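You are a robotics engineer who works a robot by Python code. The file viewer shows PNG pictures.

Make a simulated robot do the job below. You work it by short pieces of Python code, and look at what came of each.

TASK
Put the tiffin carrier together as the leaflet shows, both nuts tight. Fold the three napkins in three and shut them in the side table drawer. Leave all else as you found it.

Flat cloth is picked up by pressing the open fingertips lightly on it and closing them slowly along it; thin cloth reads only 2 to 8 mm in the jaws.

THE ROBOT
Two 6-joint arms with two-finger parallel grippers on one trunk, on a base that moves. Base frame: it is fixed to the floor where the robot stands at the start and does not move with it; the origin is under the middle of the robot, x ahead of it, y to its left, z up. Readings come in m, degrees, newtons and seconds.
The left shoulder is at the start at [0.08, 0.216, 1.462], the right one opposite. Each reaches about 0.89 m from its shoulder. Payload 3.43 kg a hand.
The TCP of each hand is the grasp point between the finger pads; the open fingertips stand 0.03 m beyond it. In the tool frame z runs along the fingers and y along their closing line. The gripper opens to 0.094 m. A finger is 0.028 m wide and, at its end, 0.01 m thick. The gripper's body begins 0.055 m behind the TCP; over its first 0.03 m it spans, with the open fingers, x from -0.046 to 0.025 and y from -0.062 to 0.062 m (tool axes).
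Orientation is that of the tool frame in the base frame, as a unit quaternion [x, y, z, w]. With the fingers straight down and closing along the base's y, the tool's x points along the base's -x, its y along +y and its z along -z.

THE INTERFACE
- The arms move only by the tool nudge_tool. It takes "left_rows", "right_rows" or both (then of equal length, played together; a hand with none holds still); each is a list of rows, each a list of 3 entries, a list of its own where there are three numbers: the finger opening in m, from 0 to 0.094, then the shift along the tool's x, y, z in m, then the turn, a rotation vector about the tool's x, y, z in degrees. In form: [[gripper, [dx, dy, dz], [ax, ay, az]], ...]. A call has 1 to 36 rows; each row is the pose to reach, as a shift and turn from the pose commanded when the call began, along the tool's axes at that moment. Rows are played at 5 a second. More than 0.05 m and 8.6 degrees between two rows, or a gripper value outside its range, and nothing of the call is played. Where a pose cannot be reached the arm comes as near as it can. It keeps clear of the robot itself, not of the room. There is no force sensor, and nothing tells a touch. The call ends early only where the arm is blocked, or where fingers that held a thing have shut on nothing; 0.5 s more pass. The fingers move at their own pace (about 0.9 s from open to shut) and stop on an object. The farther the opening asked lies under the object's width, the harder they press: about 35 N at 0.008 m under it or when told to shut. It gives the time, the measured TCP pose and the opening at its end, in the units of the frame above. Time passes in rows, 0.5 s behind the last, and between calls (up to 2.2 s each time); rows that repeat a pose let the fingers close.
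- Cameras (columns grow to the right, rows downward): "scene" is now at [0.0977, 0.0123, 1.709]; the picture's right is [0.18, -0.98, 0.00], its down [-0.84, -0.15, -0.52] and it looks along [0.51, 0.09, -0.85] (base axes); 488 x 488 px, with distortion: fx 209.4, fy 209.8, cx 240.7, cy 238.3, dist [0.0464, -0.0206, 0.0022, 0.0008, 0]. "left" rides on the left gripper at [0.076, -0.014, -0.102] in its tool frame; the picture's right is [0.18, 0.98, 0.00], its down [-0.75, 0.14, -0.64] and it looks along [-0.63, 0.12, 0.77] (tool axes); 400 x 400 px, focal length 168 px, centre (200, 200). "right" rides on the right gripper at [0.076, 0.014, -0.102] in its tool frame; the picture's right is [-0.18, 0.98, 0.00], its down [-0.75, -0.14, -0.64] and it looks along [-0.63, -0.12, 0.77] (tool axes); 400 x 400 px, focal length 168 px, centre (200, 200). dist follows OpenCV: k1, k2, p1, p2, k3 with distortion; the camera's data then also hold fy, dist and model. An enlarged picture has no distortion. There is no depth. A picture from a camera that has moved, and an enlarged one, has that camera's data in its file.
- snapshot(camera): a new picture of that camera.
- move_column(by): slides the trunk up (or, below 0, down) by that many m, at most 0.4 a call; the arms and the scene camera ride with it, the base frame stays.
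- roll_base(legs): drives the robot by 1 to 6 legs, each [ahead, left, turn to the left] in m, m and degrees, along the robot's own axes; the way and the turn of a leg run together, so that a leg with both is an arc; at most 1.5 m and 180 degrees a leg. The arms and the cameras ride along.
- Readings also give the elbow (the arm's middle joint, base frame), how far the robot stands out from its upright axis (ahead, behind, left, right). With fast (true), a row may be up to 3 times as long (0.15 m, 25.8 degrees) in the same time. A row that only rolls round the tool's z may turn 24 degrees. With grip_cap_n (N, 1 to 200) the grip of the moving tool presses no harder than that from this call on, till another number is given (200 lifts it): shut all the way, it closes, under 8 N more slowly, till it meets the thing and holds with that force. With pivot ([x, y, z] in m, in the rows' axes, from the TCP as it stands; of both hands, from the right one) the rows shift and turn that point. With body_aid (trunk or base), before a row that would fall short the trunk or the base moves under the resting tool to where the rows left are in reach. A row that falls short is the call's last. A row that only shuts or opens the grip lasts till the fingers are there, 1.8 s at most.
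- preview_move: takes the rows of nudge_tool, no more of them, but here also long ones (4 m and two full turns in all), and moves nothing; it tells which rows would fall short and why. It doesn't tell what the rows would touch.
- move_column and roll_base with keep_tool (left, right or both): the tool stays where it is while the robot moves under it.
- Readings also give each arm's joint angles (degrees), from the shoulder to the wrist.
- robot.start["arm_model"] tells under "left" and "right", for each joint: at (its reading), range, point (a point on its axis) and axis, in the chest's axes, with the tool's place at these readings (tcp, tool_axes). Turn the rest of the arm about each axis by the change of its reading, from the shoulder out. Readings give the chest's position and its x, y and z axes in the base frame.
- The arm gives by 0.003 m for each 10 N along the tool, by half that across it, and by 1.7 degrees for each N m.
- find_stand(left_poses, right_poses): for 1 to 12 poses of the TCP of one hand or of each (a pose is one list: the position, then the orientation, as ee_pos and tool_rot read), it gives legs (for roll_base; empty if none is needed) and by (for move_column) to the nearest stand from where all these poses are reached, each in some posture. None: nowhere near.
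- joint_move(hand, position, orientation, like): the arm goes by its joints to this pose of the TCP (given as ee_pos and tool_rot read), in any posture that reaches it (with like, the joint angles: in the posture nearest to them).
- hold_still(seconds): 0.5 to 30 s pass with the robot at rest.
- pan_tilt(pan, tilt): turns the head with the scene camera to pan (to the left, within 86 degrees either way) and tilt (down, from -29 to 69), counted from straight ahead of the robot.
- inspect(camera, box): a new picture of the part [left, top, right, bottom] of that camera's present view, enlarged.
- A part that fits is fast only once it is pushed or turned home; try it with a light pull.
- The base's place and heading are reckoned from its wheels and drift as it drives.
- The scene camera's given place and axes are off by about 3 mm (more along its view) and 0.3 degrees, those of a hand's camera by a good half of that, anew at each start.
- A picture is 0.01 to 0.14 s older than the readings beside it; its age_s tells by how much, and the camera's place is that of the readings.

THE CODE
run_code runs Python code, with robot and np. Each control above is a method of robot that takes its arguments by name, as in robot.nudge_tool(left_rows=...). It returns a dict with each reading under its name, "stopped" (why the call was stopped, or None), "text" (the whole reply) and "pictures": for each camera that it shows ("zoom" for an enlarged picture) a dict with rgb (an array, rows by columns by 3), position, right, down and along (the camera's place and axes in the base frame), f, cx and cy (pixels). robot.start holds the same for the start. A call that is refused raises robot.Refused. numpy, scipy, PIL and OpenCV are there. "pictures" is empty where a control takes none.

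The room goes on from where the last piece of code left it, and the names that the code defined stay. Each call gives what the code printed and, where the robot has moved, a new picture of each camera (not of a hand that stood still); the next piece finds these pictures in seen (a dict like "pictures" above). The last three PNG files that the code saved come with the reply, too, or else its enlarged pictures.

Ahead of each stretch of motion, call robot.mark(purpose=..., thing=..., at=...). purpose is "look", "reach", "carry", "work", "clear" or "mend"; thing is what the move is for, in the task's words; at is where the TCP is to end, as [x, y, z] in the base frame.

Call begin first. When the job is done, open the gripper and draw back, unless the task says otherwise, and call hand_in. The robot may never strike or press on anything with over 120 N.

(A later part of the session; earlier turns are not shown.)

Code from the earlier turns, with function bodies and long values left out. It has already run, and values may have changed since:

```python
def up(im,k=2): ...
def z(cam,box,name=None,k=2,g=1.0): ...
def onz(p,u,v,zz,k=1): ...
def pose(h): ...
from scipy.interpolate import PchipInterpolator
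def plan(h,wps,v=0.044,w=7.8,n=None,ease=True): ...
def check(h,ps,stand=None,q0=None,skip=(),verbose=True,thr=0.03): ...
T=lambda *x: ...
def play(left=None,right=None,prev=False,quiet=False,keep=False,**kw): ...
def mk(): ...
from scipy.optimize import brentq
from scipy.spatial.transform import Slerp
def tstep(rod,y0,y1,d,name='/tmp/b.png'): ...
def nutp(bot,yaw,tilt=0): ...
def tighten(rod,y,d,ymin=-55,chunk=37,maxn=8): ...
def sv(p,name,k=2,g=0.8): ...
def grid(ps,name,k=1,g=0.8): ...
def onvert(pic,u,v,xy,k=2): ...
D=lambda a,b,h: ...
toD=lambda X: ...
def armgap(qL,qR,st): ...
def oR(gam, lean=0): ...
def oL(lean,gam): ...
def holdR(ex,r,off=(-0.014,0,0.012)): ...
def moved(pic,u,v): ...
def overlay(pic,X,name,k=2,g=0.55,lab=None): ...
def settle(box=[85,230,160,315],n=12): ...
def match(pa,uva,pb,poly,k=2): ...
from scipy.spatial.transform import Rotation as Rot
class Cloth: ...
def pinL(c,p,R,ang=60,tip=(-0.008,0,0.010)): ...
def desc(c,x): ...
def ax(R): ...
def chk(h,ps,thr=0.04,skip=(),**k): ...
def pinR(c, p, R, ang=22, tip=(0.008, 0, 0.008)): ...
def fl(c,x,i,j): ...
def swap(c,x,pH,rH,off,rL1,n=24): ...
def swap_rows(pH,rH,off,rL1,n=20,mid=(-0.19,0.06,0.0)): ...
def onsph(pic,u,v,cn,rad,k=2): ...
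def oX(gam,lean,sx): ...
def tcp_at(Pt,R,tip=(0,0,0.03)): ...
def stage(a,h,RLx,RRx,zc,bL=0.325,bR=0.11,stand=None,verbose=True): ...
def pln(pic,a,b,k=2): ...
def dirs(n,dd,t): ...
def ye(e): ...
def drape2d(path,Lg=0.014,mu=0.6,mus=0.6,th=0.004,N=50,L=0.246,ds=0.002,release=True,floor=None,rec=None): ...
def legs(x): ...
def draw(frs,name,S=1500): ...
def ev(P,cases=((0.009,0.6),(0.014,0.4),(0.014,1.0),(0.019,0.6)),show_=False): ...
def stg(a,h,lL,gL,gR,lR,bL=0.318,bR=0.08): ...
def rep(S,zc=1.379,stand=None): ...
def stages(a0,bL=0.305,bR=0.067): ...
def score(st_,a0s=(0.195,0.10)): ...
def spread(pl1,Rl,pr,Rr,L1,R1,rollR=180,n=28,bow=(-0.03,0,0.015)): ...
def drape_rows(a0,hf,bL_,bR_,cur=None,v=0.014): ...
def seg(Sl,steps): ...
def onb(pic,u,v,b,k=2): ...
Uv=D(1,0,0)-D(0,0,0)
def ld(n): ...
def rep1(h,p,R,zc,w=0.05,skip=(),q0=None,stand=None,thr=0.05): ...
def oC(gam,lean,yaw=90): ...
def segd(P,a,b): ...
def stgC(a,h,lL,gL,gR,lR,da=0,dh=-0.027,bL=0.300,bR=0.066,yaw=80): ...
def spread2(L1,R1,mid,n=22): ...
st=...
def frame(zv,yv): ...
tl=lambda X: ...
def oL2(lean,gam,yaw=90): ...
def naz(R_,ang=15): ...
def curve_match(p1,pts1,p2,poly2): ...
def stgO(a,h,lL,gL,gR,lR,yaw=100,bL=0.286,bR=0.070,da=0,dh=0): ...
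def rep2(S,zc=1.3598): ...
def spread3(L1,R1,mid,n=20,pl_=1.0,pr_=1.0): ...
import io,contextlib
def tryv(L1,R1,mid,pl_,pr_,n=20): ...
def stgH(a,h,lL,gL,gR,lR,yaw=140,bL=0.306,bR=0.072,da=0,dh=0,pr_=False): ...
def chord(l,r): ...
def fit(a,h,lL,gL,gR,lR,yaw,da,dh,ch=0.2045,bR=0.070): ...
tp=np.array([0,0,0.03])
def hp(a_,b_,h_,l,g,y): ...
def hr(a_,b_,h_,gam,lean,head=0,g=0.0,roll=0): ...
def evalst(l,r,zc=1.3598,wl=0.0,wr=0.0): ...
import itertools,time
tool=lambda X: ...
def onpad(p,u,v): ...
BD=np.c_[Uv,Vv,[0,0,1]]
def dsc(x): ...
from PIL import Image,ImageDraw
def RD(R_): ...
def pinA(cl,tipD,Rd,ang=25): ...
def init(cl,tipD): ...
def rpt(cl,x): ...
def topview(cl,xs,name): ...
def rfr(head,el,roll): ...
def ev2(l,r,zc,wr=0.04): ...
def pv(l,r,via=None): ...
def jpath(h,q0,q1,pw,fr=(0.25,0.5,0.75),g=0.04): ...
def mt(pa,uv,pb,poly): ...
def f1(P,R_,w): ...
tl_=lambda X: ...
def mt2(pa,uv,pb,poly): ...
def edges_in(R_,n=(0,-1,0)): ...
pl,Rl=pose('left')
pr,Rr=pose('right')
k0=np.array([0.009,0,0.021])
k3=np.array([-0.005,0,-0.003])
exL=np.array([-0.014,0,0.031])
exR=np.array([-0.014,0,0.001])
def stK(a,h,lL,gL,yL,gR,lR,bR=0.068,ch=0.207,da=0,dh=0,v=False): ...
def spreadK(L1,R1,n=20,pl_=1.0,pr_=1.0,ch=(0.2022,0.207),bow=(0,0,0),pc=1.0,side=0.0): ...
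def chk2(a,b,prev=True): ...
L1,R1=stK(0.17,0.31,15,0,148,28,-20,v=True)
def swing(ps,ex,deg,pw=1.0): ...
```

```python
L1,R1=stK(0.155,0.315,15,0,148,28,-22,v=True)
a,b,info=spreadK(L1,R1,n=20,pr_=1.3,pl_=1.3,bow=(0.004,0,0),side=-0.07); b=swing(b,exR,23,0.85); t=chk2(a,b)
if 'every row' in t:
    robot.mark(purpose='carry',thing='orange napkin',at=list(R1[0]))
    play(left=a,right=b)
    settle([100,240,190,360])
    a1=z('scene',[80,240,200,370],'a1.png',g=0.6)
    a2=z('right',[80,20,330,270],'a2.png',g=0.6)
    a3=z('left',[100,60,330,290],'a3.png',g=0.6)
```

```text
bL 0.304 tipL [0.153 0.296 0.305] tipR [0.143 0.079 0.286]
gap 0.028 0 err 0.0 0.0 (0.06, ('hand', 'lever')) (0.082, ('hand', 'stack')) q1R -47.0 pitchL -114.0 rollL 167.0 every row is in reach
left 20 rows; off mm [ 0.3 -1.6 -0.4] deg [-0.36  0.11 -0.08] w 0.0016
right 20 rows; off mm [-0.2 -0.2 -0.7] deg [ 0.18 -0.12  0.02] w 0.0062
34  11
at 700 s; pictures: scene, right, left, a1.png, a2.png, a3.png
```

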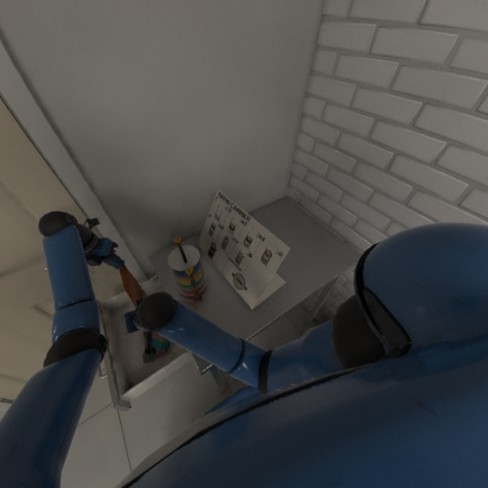

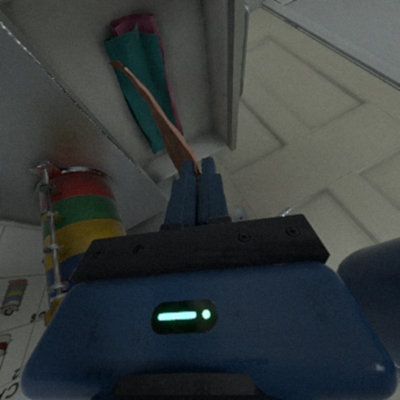

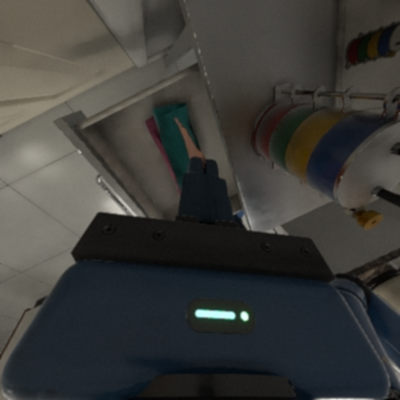

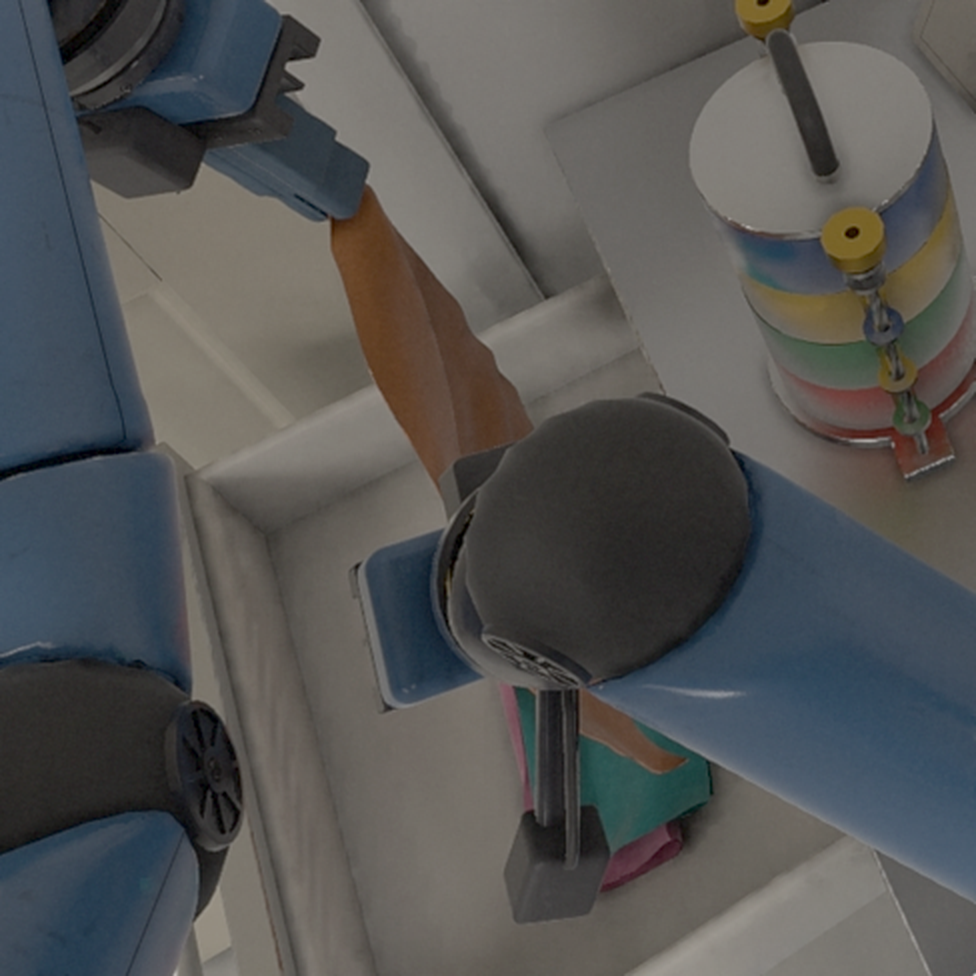

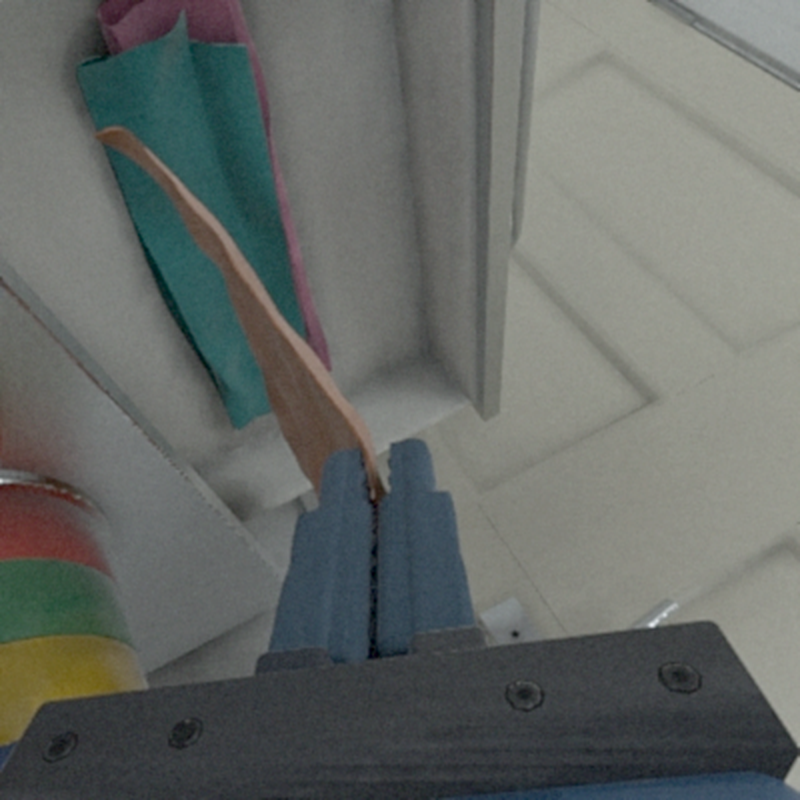

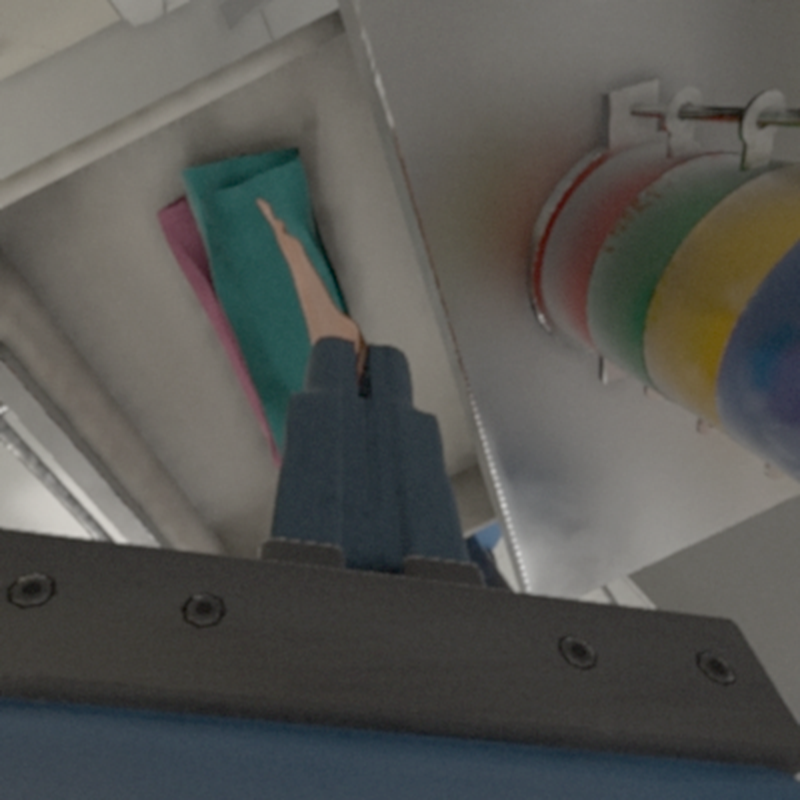

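```python
a1=z('scene',[108,255,148,295],'a1.png',g=0.6)
b1=z('scene',[140,315,180,355],'a2.png',g=0.6)
b2=z('right',[95,20,175,100])
a3=z('left',[160,100,240,180],'a3.png',g=0.6)
up(np.clip(255*(b2['rgb']/255.)**0.6,0,255).astype(np.uint8),2).save('a2b.png')
Image.fromarray(np.hstack([np.array(Image.open('a2.png').resize((800,800))),np.array(Image.open('a2b.png'))])).save('a2.png')
```

```text
at 700 s; pictures: a3.png, a2b.png, a2.png
```

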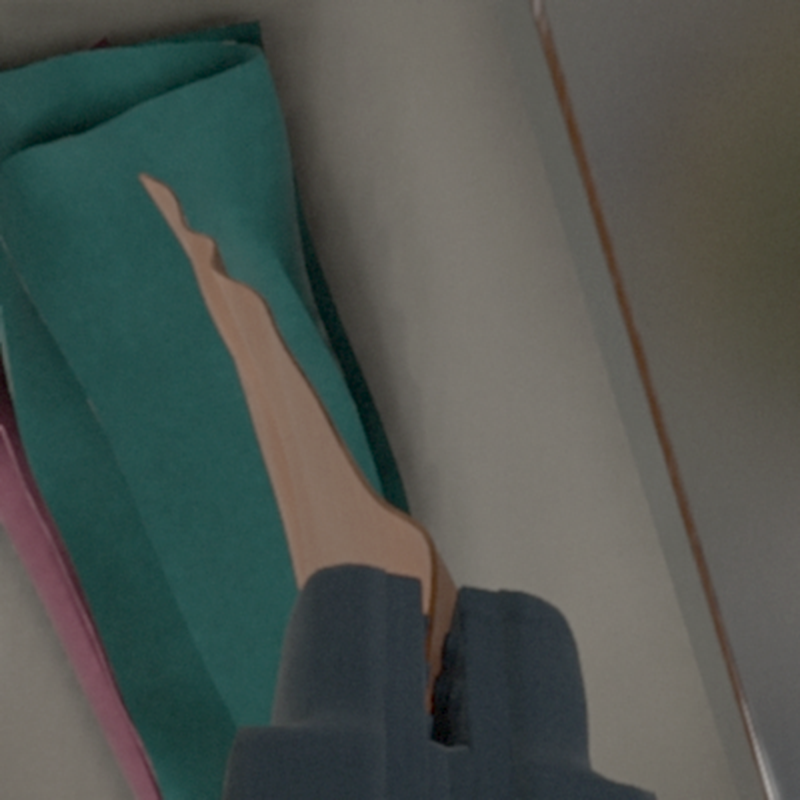

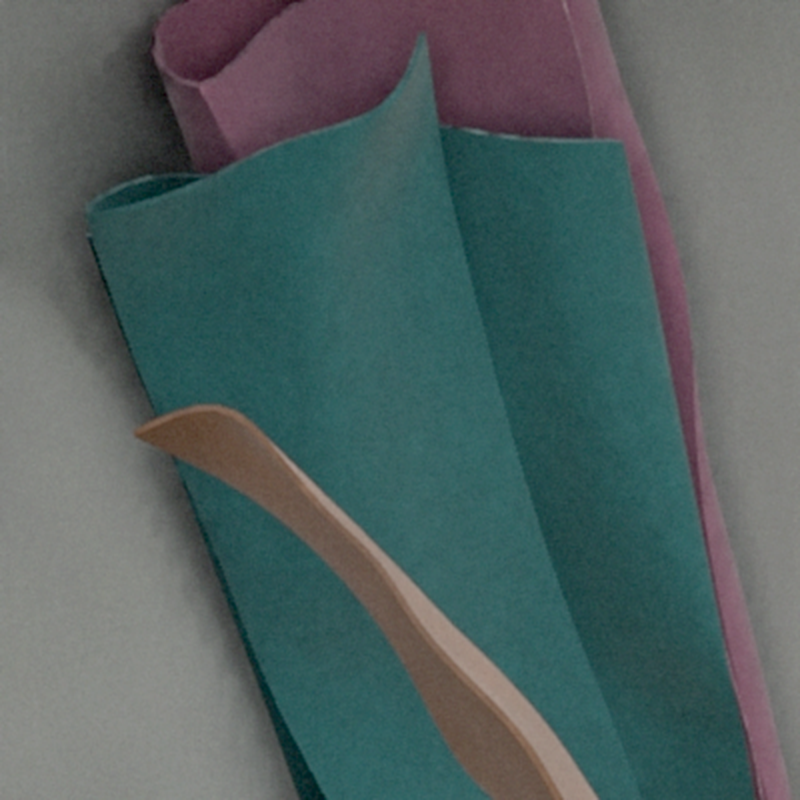

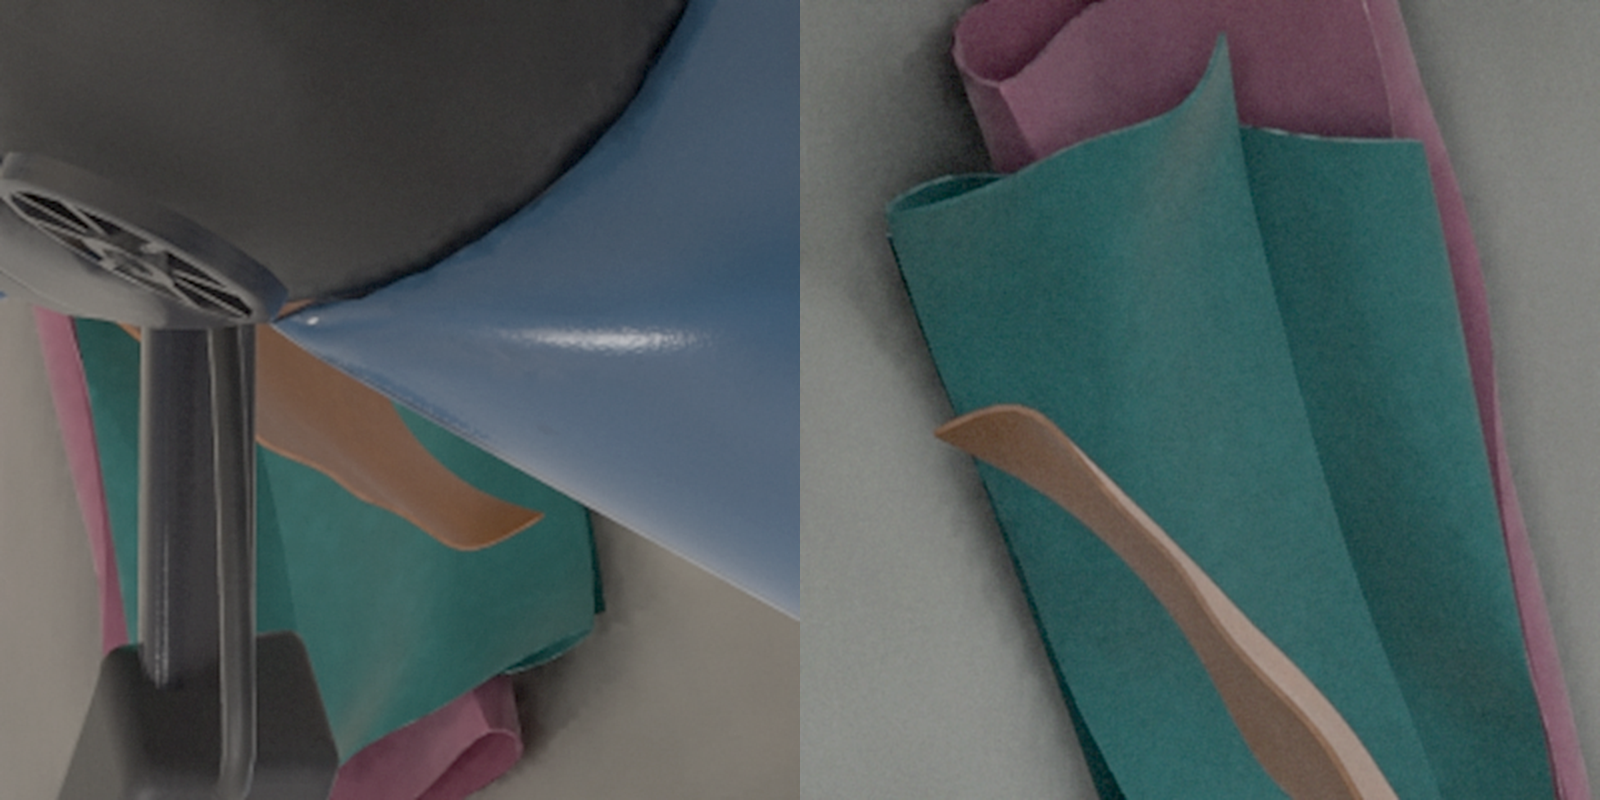

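```python
k_=976/800
for nm,obs in (('K2',[(b1,543*k_,516*k_),(b2,136,434)]),('K2knee',[(b1,470*k_,550*k_),(b2,215,406)]),('tealfold2',[(b1,594*k_,630*k_),(b2,88,212)]),('tealbottom',[(b1,605*k_,612*k_),(b2,87,236)])):
    X,e=T(*obs); print(nm,toD(X),np.round(e,4))
for h_ in (0.06,0.07,0.08): print('K1',toD(onz(a3,139,175,0.70+h_,2)))
for h_ in (0.015,0.025): print('teal far',toD(onz(a3,262,50,0.70+h_,2)),toD(onz(a3,3,158,0.70+h_,2)))
pl,Rl=pose('left'); pr,Rr=pose('right'); print(toD(pl+Rl.apply(k0)),toD(pr+Rr.apply(k3)),chord((pl,Rl),(pr,Rr)))
a1=z('scene',[108,255,148,295],'a1.png',g=0.6)
```

```text
K2 [0.1762 0.0723 0.0709] [0.0003 0.0003]
K2knee [0.1649 0.0664 0.0882] [0. 0.]
tealfold2 [ 0.1687  0.0776 -0.0052] [0. 0.]
tealbottom [ 0.1709  0.0829 -0.0137] [0.0001 0.0001]
K1 [0.1612 0.3002 0.06  ]
K1 [0.1608 0.302  0.07  ]
K1 [0.1603 0.3037 0.08  ]
teal far [0.1996 0.3036 0.015 ] [0.137  0.3076 0.015 ]
teal far [0.1983 0.3051 0.025 ] [0.1372 0.309  0.025 ]
[0.1551 0.3019 0.3146] [0.1548 0.0678 0.3143] 0.2053
at 700 s; pictures: a1.png
```

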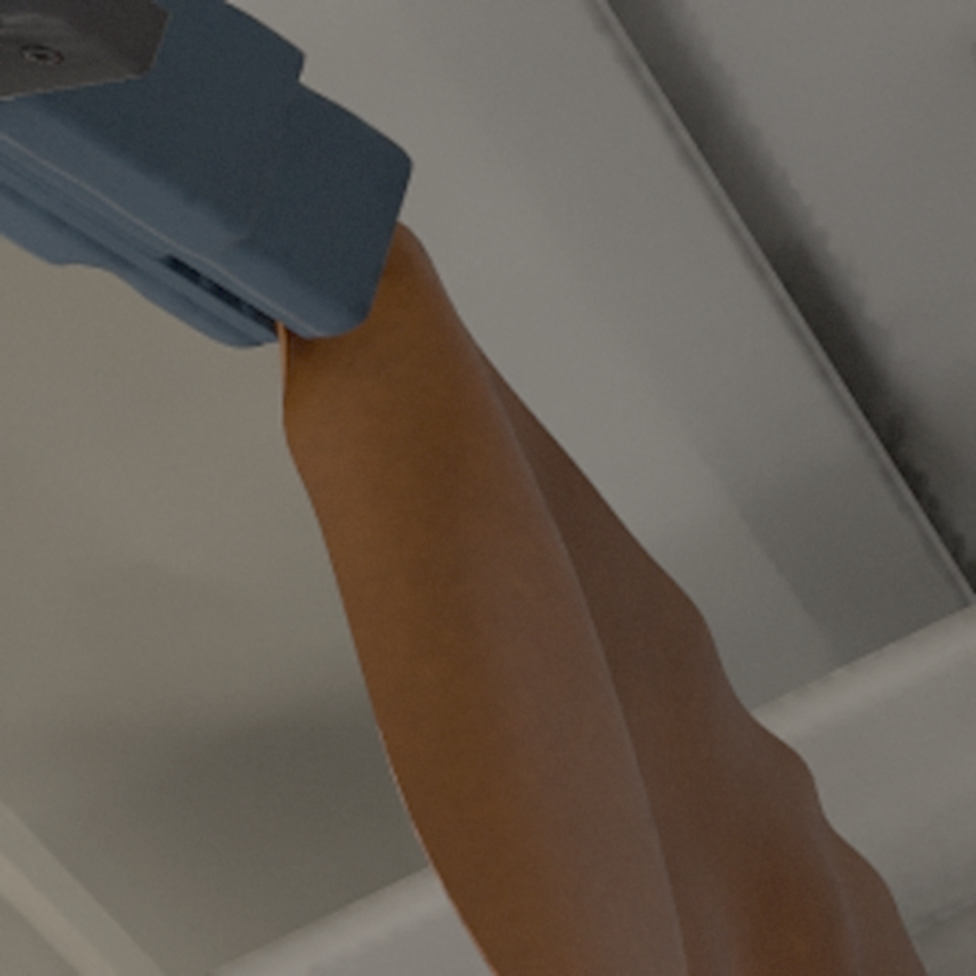

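```python
def folds(x):
    a=x[::-1,0]; i1=np.argmin(a[:int(len(a)*0.55)]); i2=i1+np.argmax(a[i1:]); return 'edge %.3f f1 %.3f (s %.2f) f2 %.3f (s %.2f) end %.3f,%.3f top %.3f'%(a[0],a[i1],i1/(len(a)-1),a[i2],i2/(len(a)-1),a[-1],x[0,1],x[:,1].max())
def draw2(frs,name):
    im=Image.new('RGB',(330*len(frs),620),'white'); dr=ImageDraw.Draw(im)
    for k,fr in enumerate(frs):
        for j,x in enumerate(fr): dr.line([(330*k+(p[0]-0.07)*2000,600-p[1]*2000) for p in x],fill=['gray','blue','green','orange','purple','brown','red','black'][j%8],width=2)
    im.save(name)
frs=[]; t0=time.time()
for path,Lg in [([(0.185,0.256),(0.117,0.175),(0.203,0.09),(0.173,0.056),(0.125,0.037)],0.014),
             ([(0.185,0.256),(0.117,0.175),(0.203,0.09),(0.173,0.056),(0.125,0.037)],0.011),
             ([(0.185,0.256),(0.112,0.172),(0.16,0.135),(0.205,0.085),(0.185,0.06),(0.125,0.042)],0.014)]:
    fr=drape2d(path,Lg=Lg,mu=0.4,mus=0.4); frs.append(fr); print(folds(fr[-2]),'|',folds(fr[-1]),round(time.time()-t0))
draw2(frs,'m.png')
```

```text
edge 0.188 f1 0.109 (s 0.33) f2 0.185 (s 0.67) end 0.125,0.037 top 0.037 | edge 0.188 f1 0.110 (s 0.33) f2 0.185 (s 0.67) end 0.115,0.001 top 0.018 0
edge 0.188 f1 0.106 (s 0.35) f2 0.185 (s 0.67) end 0.125,0.037 top 0.037 | edge 0.188 f1 0.108 (s 0.35) f2 0.185 (s 0.67) end 0.113,0.001 top 0.015 1
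edge 0.189 f1 0.109 (s 0.33) f2 0.183 (s 0.67) end 0.125,0.042 top 0.042 | edge 0.189 f1 0.109 (s 0.33) f2 0.186 (s 0.67) end 0.112,0.007 top 0.019 1
at 700 s; pictures: m.png
```

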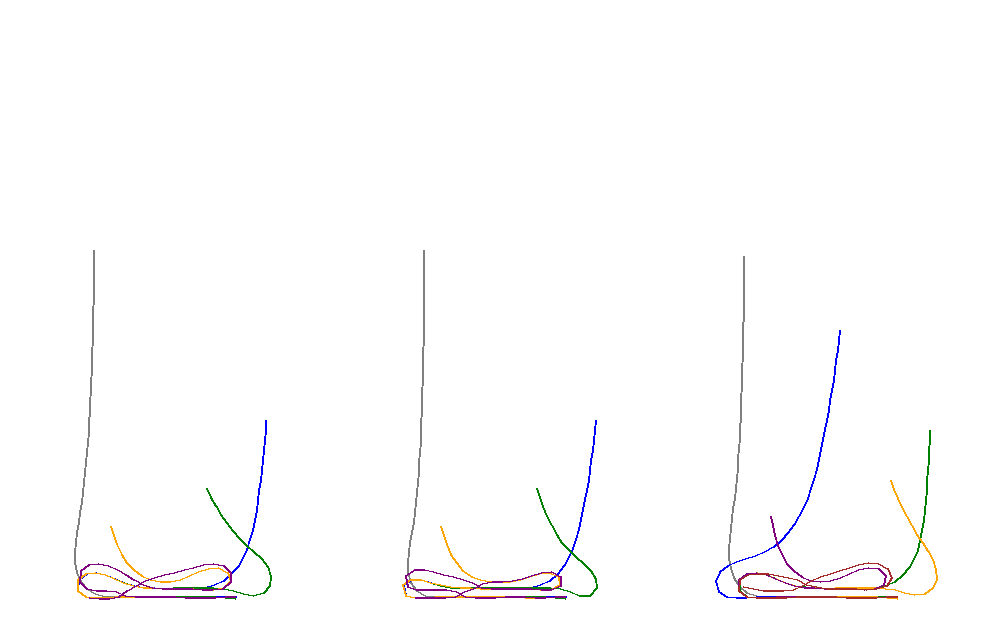

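```python
def go2(Ss,v=0.012,w=4,n=None,prev=True):
    pL=plan('left',[s[0] for s in Ss],v=v,w=w,n=n); pR=plan('right',[s[1] for s in Ss],v=v,w=w,n=n)
    return pL,pR
def path2(Ss,v=0.013,w=4.0):
    "both hands on one clock"
    S=[((*pose('left'),0.0),(*pose('right'),0.0))]+list(Ss)
    seg=[max(max(np.linalg.norm(b[k][0]-a[k][0])/v,np.degrees((a[k][1].inv()*b[k][1]).magnitude())/w) for k in (0,1)) for a,b in zip(S,S[1:])]
    s=np.r_[0,np.cumsum(np.maximum(seg,0.5))]; n=max(3,int(np.ceil(s[-1]+1))); wt=np.ones(n); wt[0]=0.55; wt[-1]=0.45; u=np.cumsum(wt)/wt.sum()*s[-1]; out=[]
    for k in (0,1):
        Q=np.array([x[k][1].as_quat() for x in S])
        for i in range(1,len(Q)):
            if Q[i]@Q[i-1]<0: Q[i]*=-1
        fp=PchipInterpolator(s,np.array([x[k][0] for x in S])); fq=PchipInterpolator(s,Q); G=[x[k][2] for x in S]
        out.append([(fp(t),Rot.from_quat(fq(t)),float(np.interp(t,s,G))) for t in u])
    print('chords',[chord(a,b) for a,b in zip(*out)][::2])
    return out
S1=stK(0.168,0.288,13,-2,146,28,-18,bR=0.066,ch=0.2135,da=0.015,v=True)
a,b=path2([S1],v=0.009); t=chk2(a,b)
if 'every row' in t:
    robot.mark(purpose='carry',thing='orange napkin',at=list(S1[1][0]))
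    play(left=a,right=b,keep=True)
    settle([100,240,190,360])
    a1=z('scene',[105,250,185,360],'a1.png',g=0.6)
    a2=z('right',[90,20,250,200],'a2.png',g=0.6)
    a3=z('left',[140,80,260,200],'a3.png',g=0.6)
    print(chord(pose('left'),pose('right')))
```

```text
bL 0.308 tipL [0.18  0.301 0.278] tipR [0.158 0.077 0.258]
chords [0.2062, 0.2094, 0.2127]
gap 0.033 0 err 0.0 0.0 (0.056, ('hand', 'wallL')) (0.094, ('hand', 'rodR')) q1R -42.0 pitchL -111.0 rollL 162.0 every row is in reach
left 6 rows; off mm [-0.2 -2.  -0.2] deg [-0.08 -0.1   0.3 ] w 0.0016
right 6 rows; off mm [ 0.7  1.9 -0.2] deg [-0.18  0.11 -0.22] w 0.0062
0  0.2097
at 702 s; pictures: scene, right, left, a1.png, a2.png, a3.png
```

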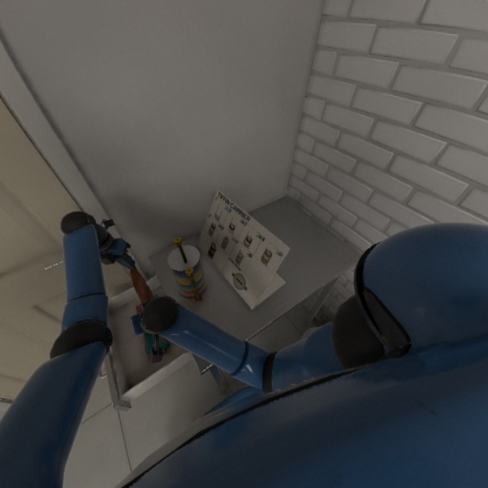

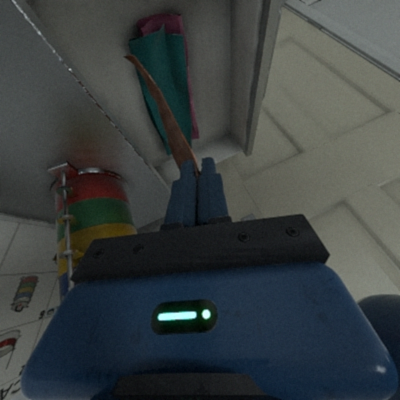

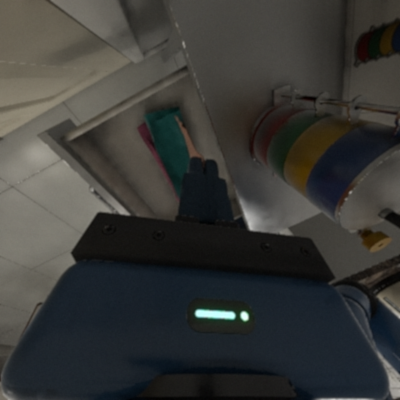

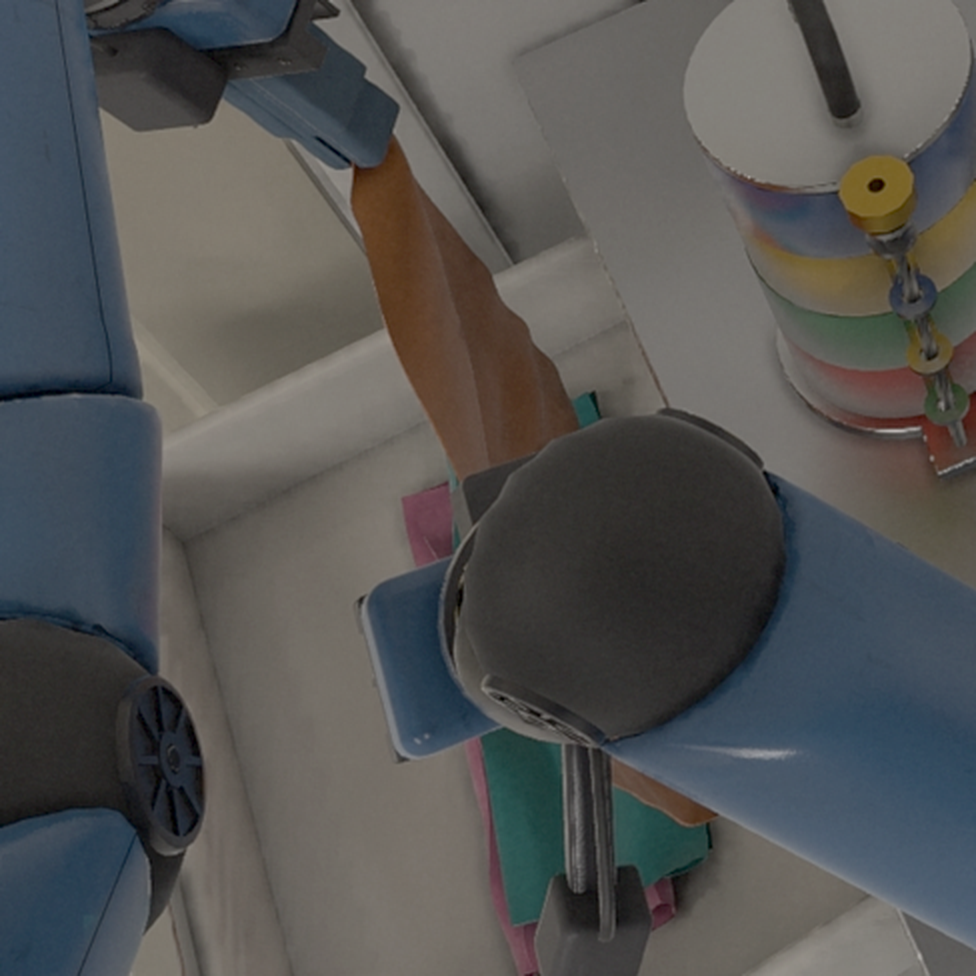

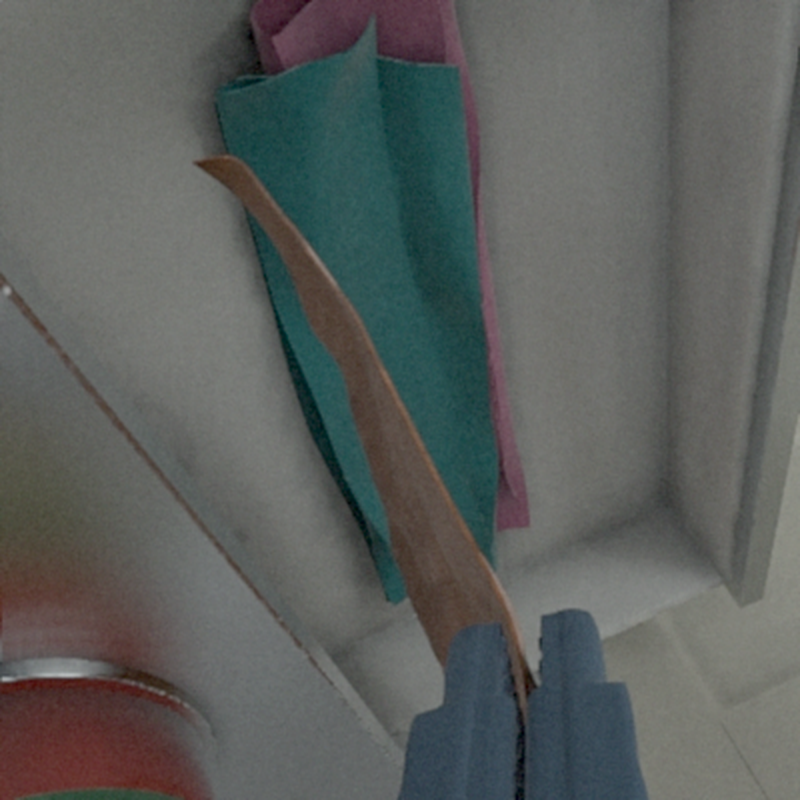

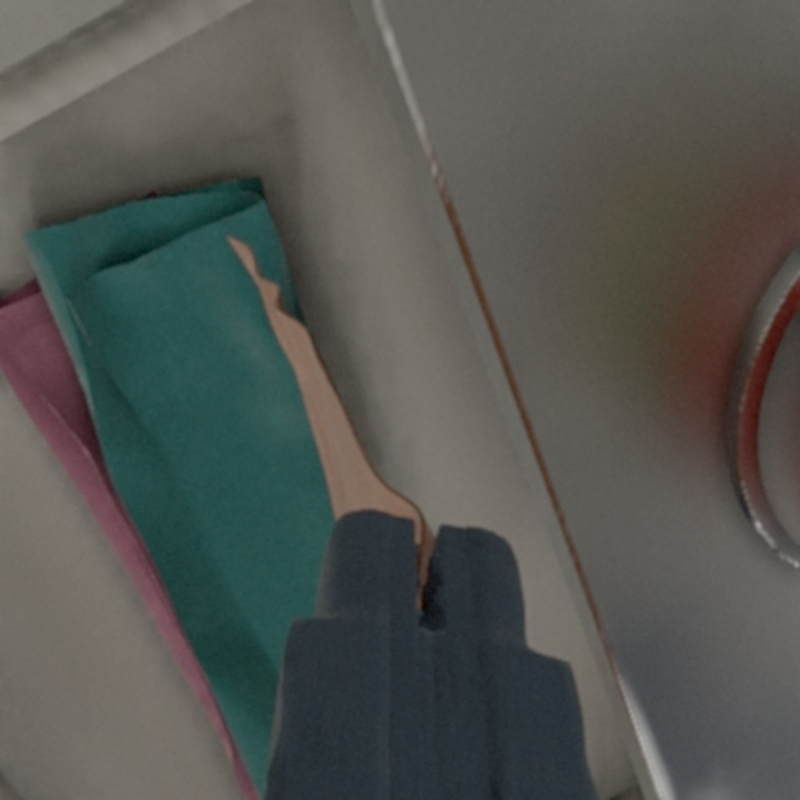

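```python
Sa=stK(0.157,0.270,13,-1,146,27,-20,bR=0.068,ch=0.209,da=0.022,dh=0.003,v=True)
Sb=stK(0.133,0.232,13,1,145,26,-23,bR=0.068,ch=0.209,da=0.015,dh=0.004,v=True)
Sc=stK(0.112,0.193,13,2,144,26,-26,bR=0.068,ch=0.209,da=0.008,dh=0.008,v=True)
a,b=path2([Sa,Sb,Sc],v=0.010); t=chk2(a,b)
if 'every row' in t:
    robot.mark(purpose='work',thing='orange napkin',at=list(Sc[1][0]))
    play(left=a,right=b,keep=True)
    a1=z('scene',[105,265,195,370],'a1.png',g=0.6)
    a2=z('right',[60,0,280,220],'a2.png',g=0.6)
    a3=z('left',[130,60,290,220],'a3.png',g=0.6)
    print(chord(pose('left'),pose('right')))
```

```text
bL 0.306 tipL [0.176 0.298 0.263] tipR [0.146 0.079 0.24 ]
   bL 0.305 tipL [0.145 0.298 0.226] tipR [0.121 0.078 0.203]
   bL 0.305 tipL [0.117 0.298 0.191] tipR [0.098 0.078 0.164]
chords [0.2094, 0.2089, 0.2089, 0.209, 0.209, 0.209, 0.209]
gap 0.035 1 err 0.0 0.0 (0.032, ('hand', 'lever')) (0.094, ('hand', 'rodR')) q1R -45.0 pitchL -107.0 rollL 161.0 every row is in reach
left 13 rows; off mm [-1.  -0.6 -0.1] deg [-0.24  0.07  0.33] w 0.0016
right 13 rows; off mm [-0.3  0.9  0.3] deg [-0.27 -0.14 -0.01] w 0.0062
0.2075
at 705 s; pictures: scene, right, left, a1.png, a2.png, a3.png
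```

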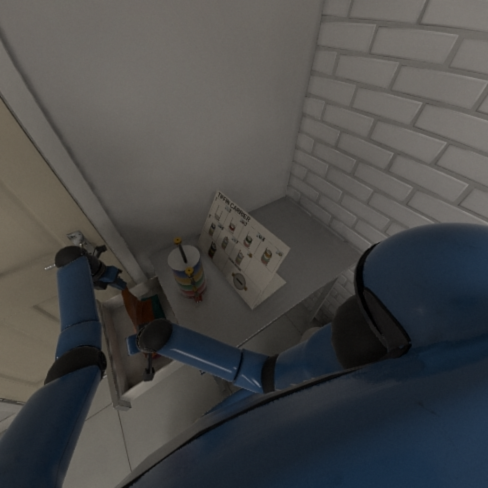

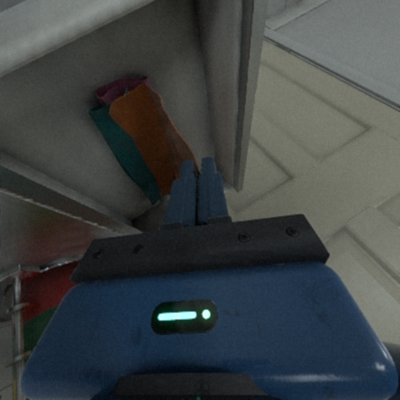

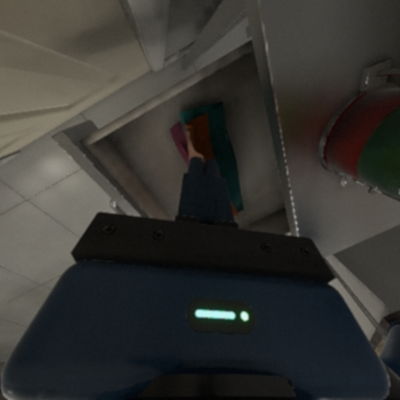

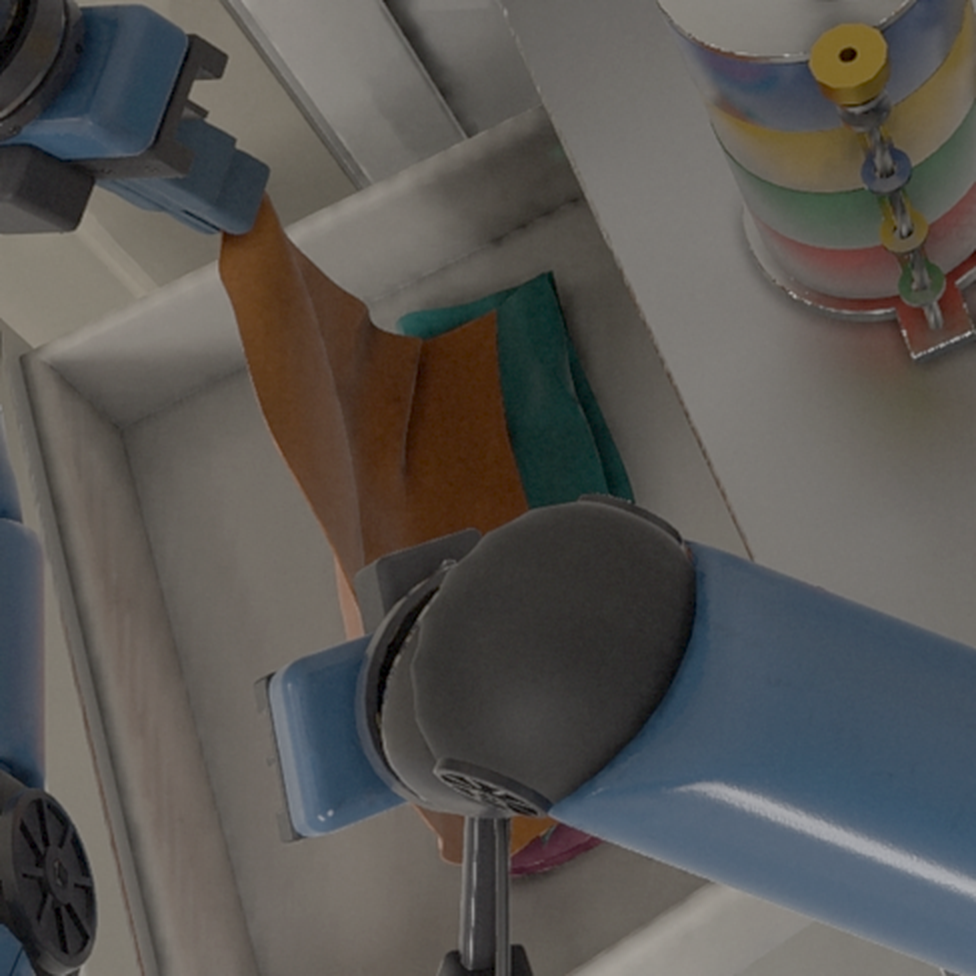

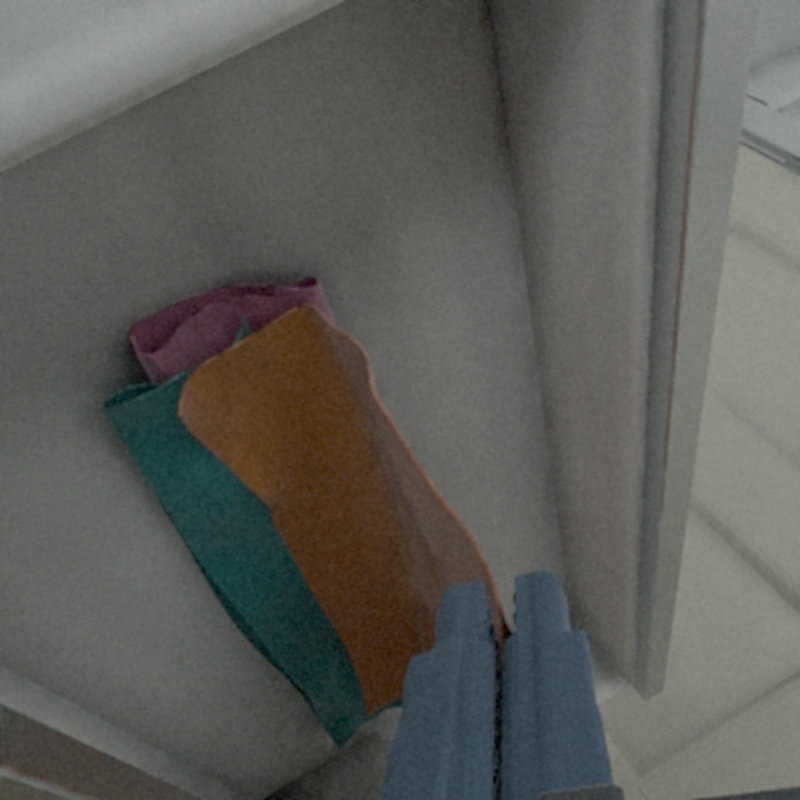

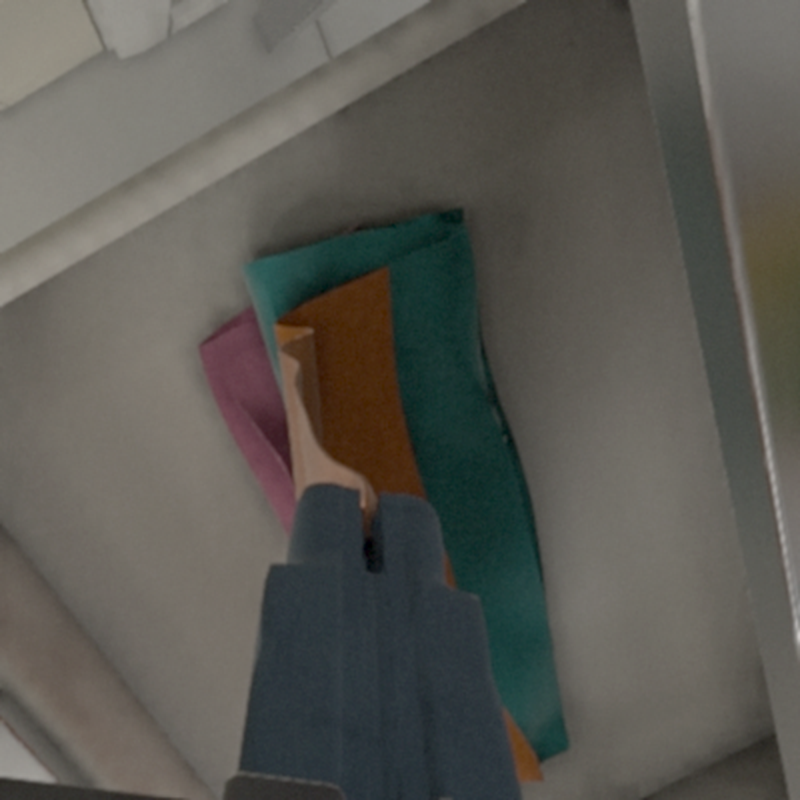

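```python
a1=z('scene',[125,288,170,333],'a1.png',g=0.6)
a2=z('right',[95,65,185,155],'a2.png',g=0.6)
a3=z('left',[165,95,235,165],'a3.png',g=0.6)
```

```text
at 705 s; pictures: a1.png, a2.png, a3.png
```

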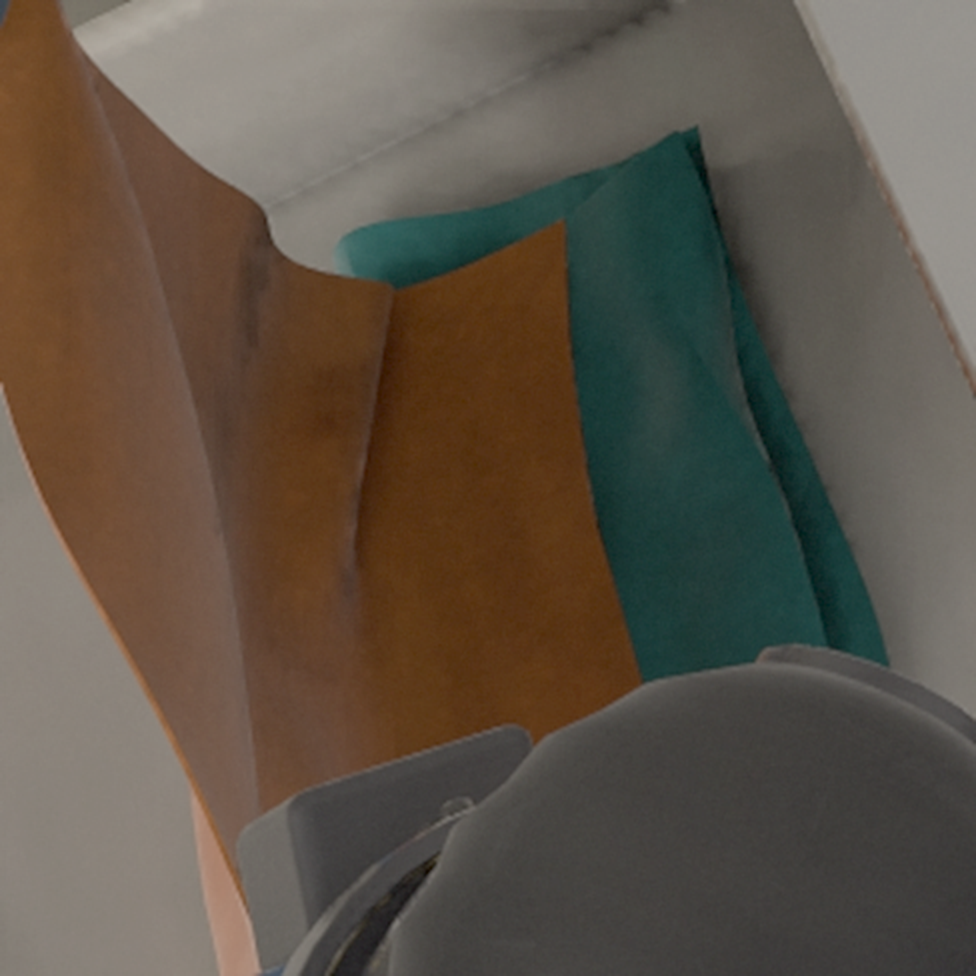

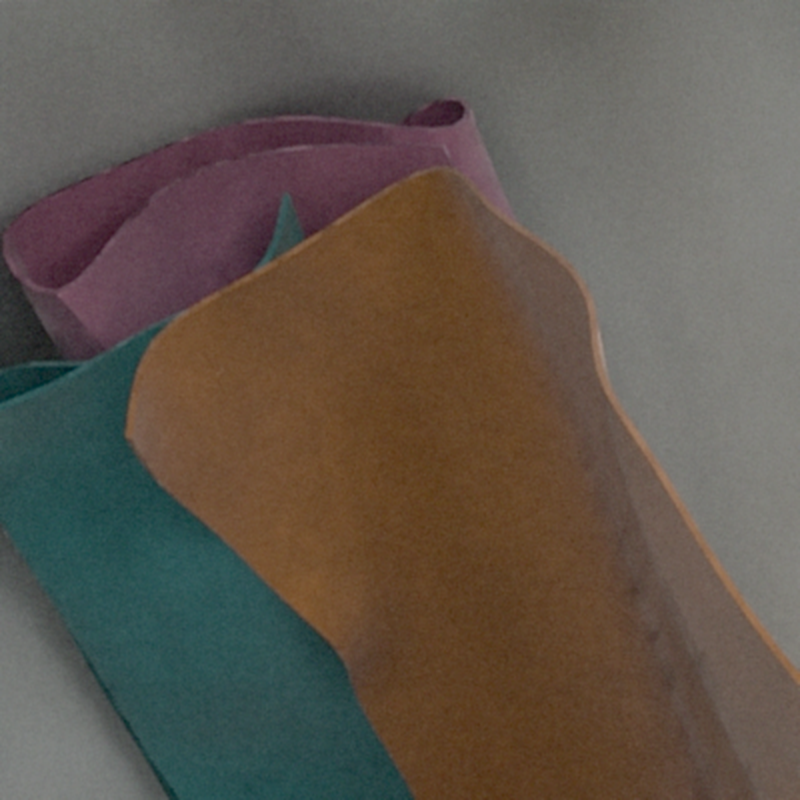

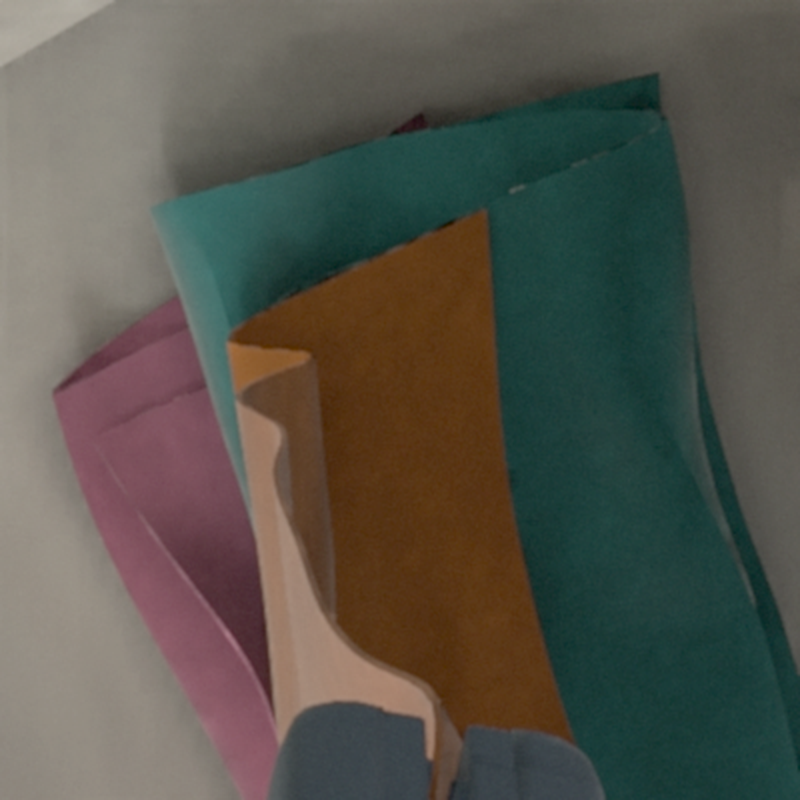

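```python
for nm,obs in (('K1',[(a1,563,219),(a3,486,209)]),('kink',[(a1,392,288),(a3,311,355)]),('tealK',[(a1,697,126),(a3,659,73)]),('bump',[(a1,266,212),(a3,282,428)])):
    X,e=T(*obs); print(nm,toD(X),np.round(e,4))
for h_ in (0.02,0.03,0.04):
    print(h_,'F1',toD(onz(a3,227,340,0.70+h_,2)),'K2',toD(onz(a2,126,435,0.70+h_,2)),toD(onz(a2,165,325,0.70+h_,2)),'nearF1',toD(onz(a2,445,168,0.70+h_,2)),'dent',toD(onz(a2,345,660,0.70+h_,2)))
print([toD(onz(a1,u,v,0.727,2)).round(3) for u,v in [(575,370),(600,530),(640,680)]])
```

```text
K1 [0.1718 0.3063 0.0228] [0.0023 0.0023]
kink [0.1391 0.3029 0.0349] [0.0022 0.0022]
tealK [0.202 0.311 0.023] [0.0026 0.0026]
bump [0.1292 0.3054 0.0757] [0.0021 0.0021]
0.02 F1 [0.1277 0.3069 0.02  ] K2 [0.1489 0.0811 0.02  ] [0.1358 0.0713 0.02  ] nearF1 [0.0921 0.0707 0.02  ] dent [0.1425 0.1292 0.02  ]
0.03 F1 [0.1273 0.3087 0.03  ] K2 [0.1478 0.0755 0.03  ] [0.1352 0.0661 0.03  ] nearF1 [0.0935 0.0655 0.03  ] dent [0.1417 0.1215 0.03  ]
0.04 F1 [0.127  0.3105 0.04  ] K2 [0.1467 0.0699 0.04  ] [0.1347 0.0609 0.04  ] nearF1 [0.0949 0.0604 0.04  ] dent [0.1409 0.1137 0.04  ]
[array([0.166, 0.27 , 0.027]), array([0.16 , 0.235, 0.027]), array([0.157, 0.201, 0.027])]
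at 705 s; pictures: none, as the robot has not moved
```

```python
U1=stK(0.135,0.238,13,1,145,26,-23,bR=0.068,ch=0.209,da=0.010,dh=0.004)
U2=stK(0.168,0.279,13,-1,146,27,-17,bR=0.068,ch=0.209,da=0.012,dh=0.004)
P0=stK(0.190,0.281,13,-1,146,27,-13,bR=0.068,ch=0.209,da=0.013,dh=0.004,v=True)
P1=stK(0.189,0.262,13,0,146,27,-14,bR=0.068,ch=0.209,da=0.012,dh=0.004,v=True)
P2=stK(0.162,0.234,13,1,145,26,-19,bR=0.068,ch=0.209,da=0.007,dh=0.005,v=True)
P3=stK(0.106,0.190,12,2,143,26,-27,bR=0.068,ch=0.209,da=-0.002,dh=0.008,v=True)
a,b=path2([U1,U2,P0,P1,P2,P3],v=0.0105); t=chk2(a,b); print(len(a))
if 'every row' in t:
    robot.mark(purpose='mend',thing='orange napkin',at=list(P3[1][0]))
    play(left=a,right=b,keep=True)
    a1=z('scene',[115,280,185,350],'a1.png',g=0.6)
    a2=z('right',[60,40,230,210],'a2.png',g=0.6)
    a3=z('left',[150,80,260,190],'a3.png',g=0.6)
    print(chord(pose('left'),pose('right')))
```

```text
bL 0.306 tipL [0.2   0.298 0.275] tipR [0.183 0.079 0.25 ]
   bL 0.306 tipL [0.198 0.298 0.256] tipR [0.181 0.079 0.231]
   bL 0.305 tipL [0.166 0.298 0.229] tipR [0.152 0.078 0.204]
   bL 0.304 tipL [0.101 0.297 0.188] tipR [0.092 0.078 0.162]
chords [0.2077, 0.2084, 0.2089, 0.2091, 0.209, 0.209, 0.209, 0.209, 0.2089, 0.209, 0.209, 0.209, 0.209, 0.209]
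gap 0.036 9 err 0.0 0.0 (0.02, ('hand', 'lever')) (0.076, ('hand', 'rodR')) q1R -45.0 pitchL -106.0 rollL 162.0 every row is in reach
27
left 27 rows; off mm [-0.1 -0.4 -0.2] deg [-0.06 -0.31  0.21] w 0.0016
right 27 rows; off mm [-0.   0.7  0.1] deg [-0.13 -0.18 -0.15] w 0.0062
0.2079
at 711 s; pictures: scene, right, left, a1.png, a2.png, a3.png
```

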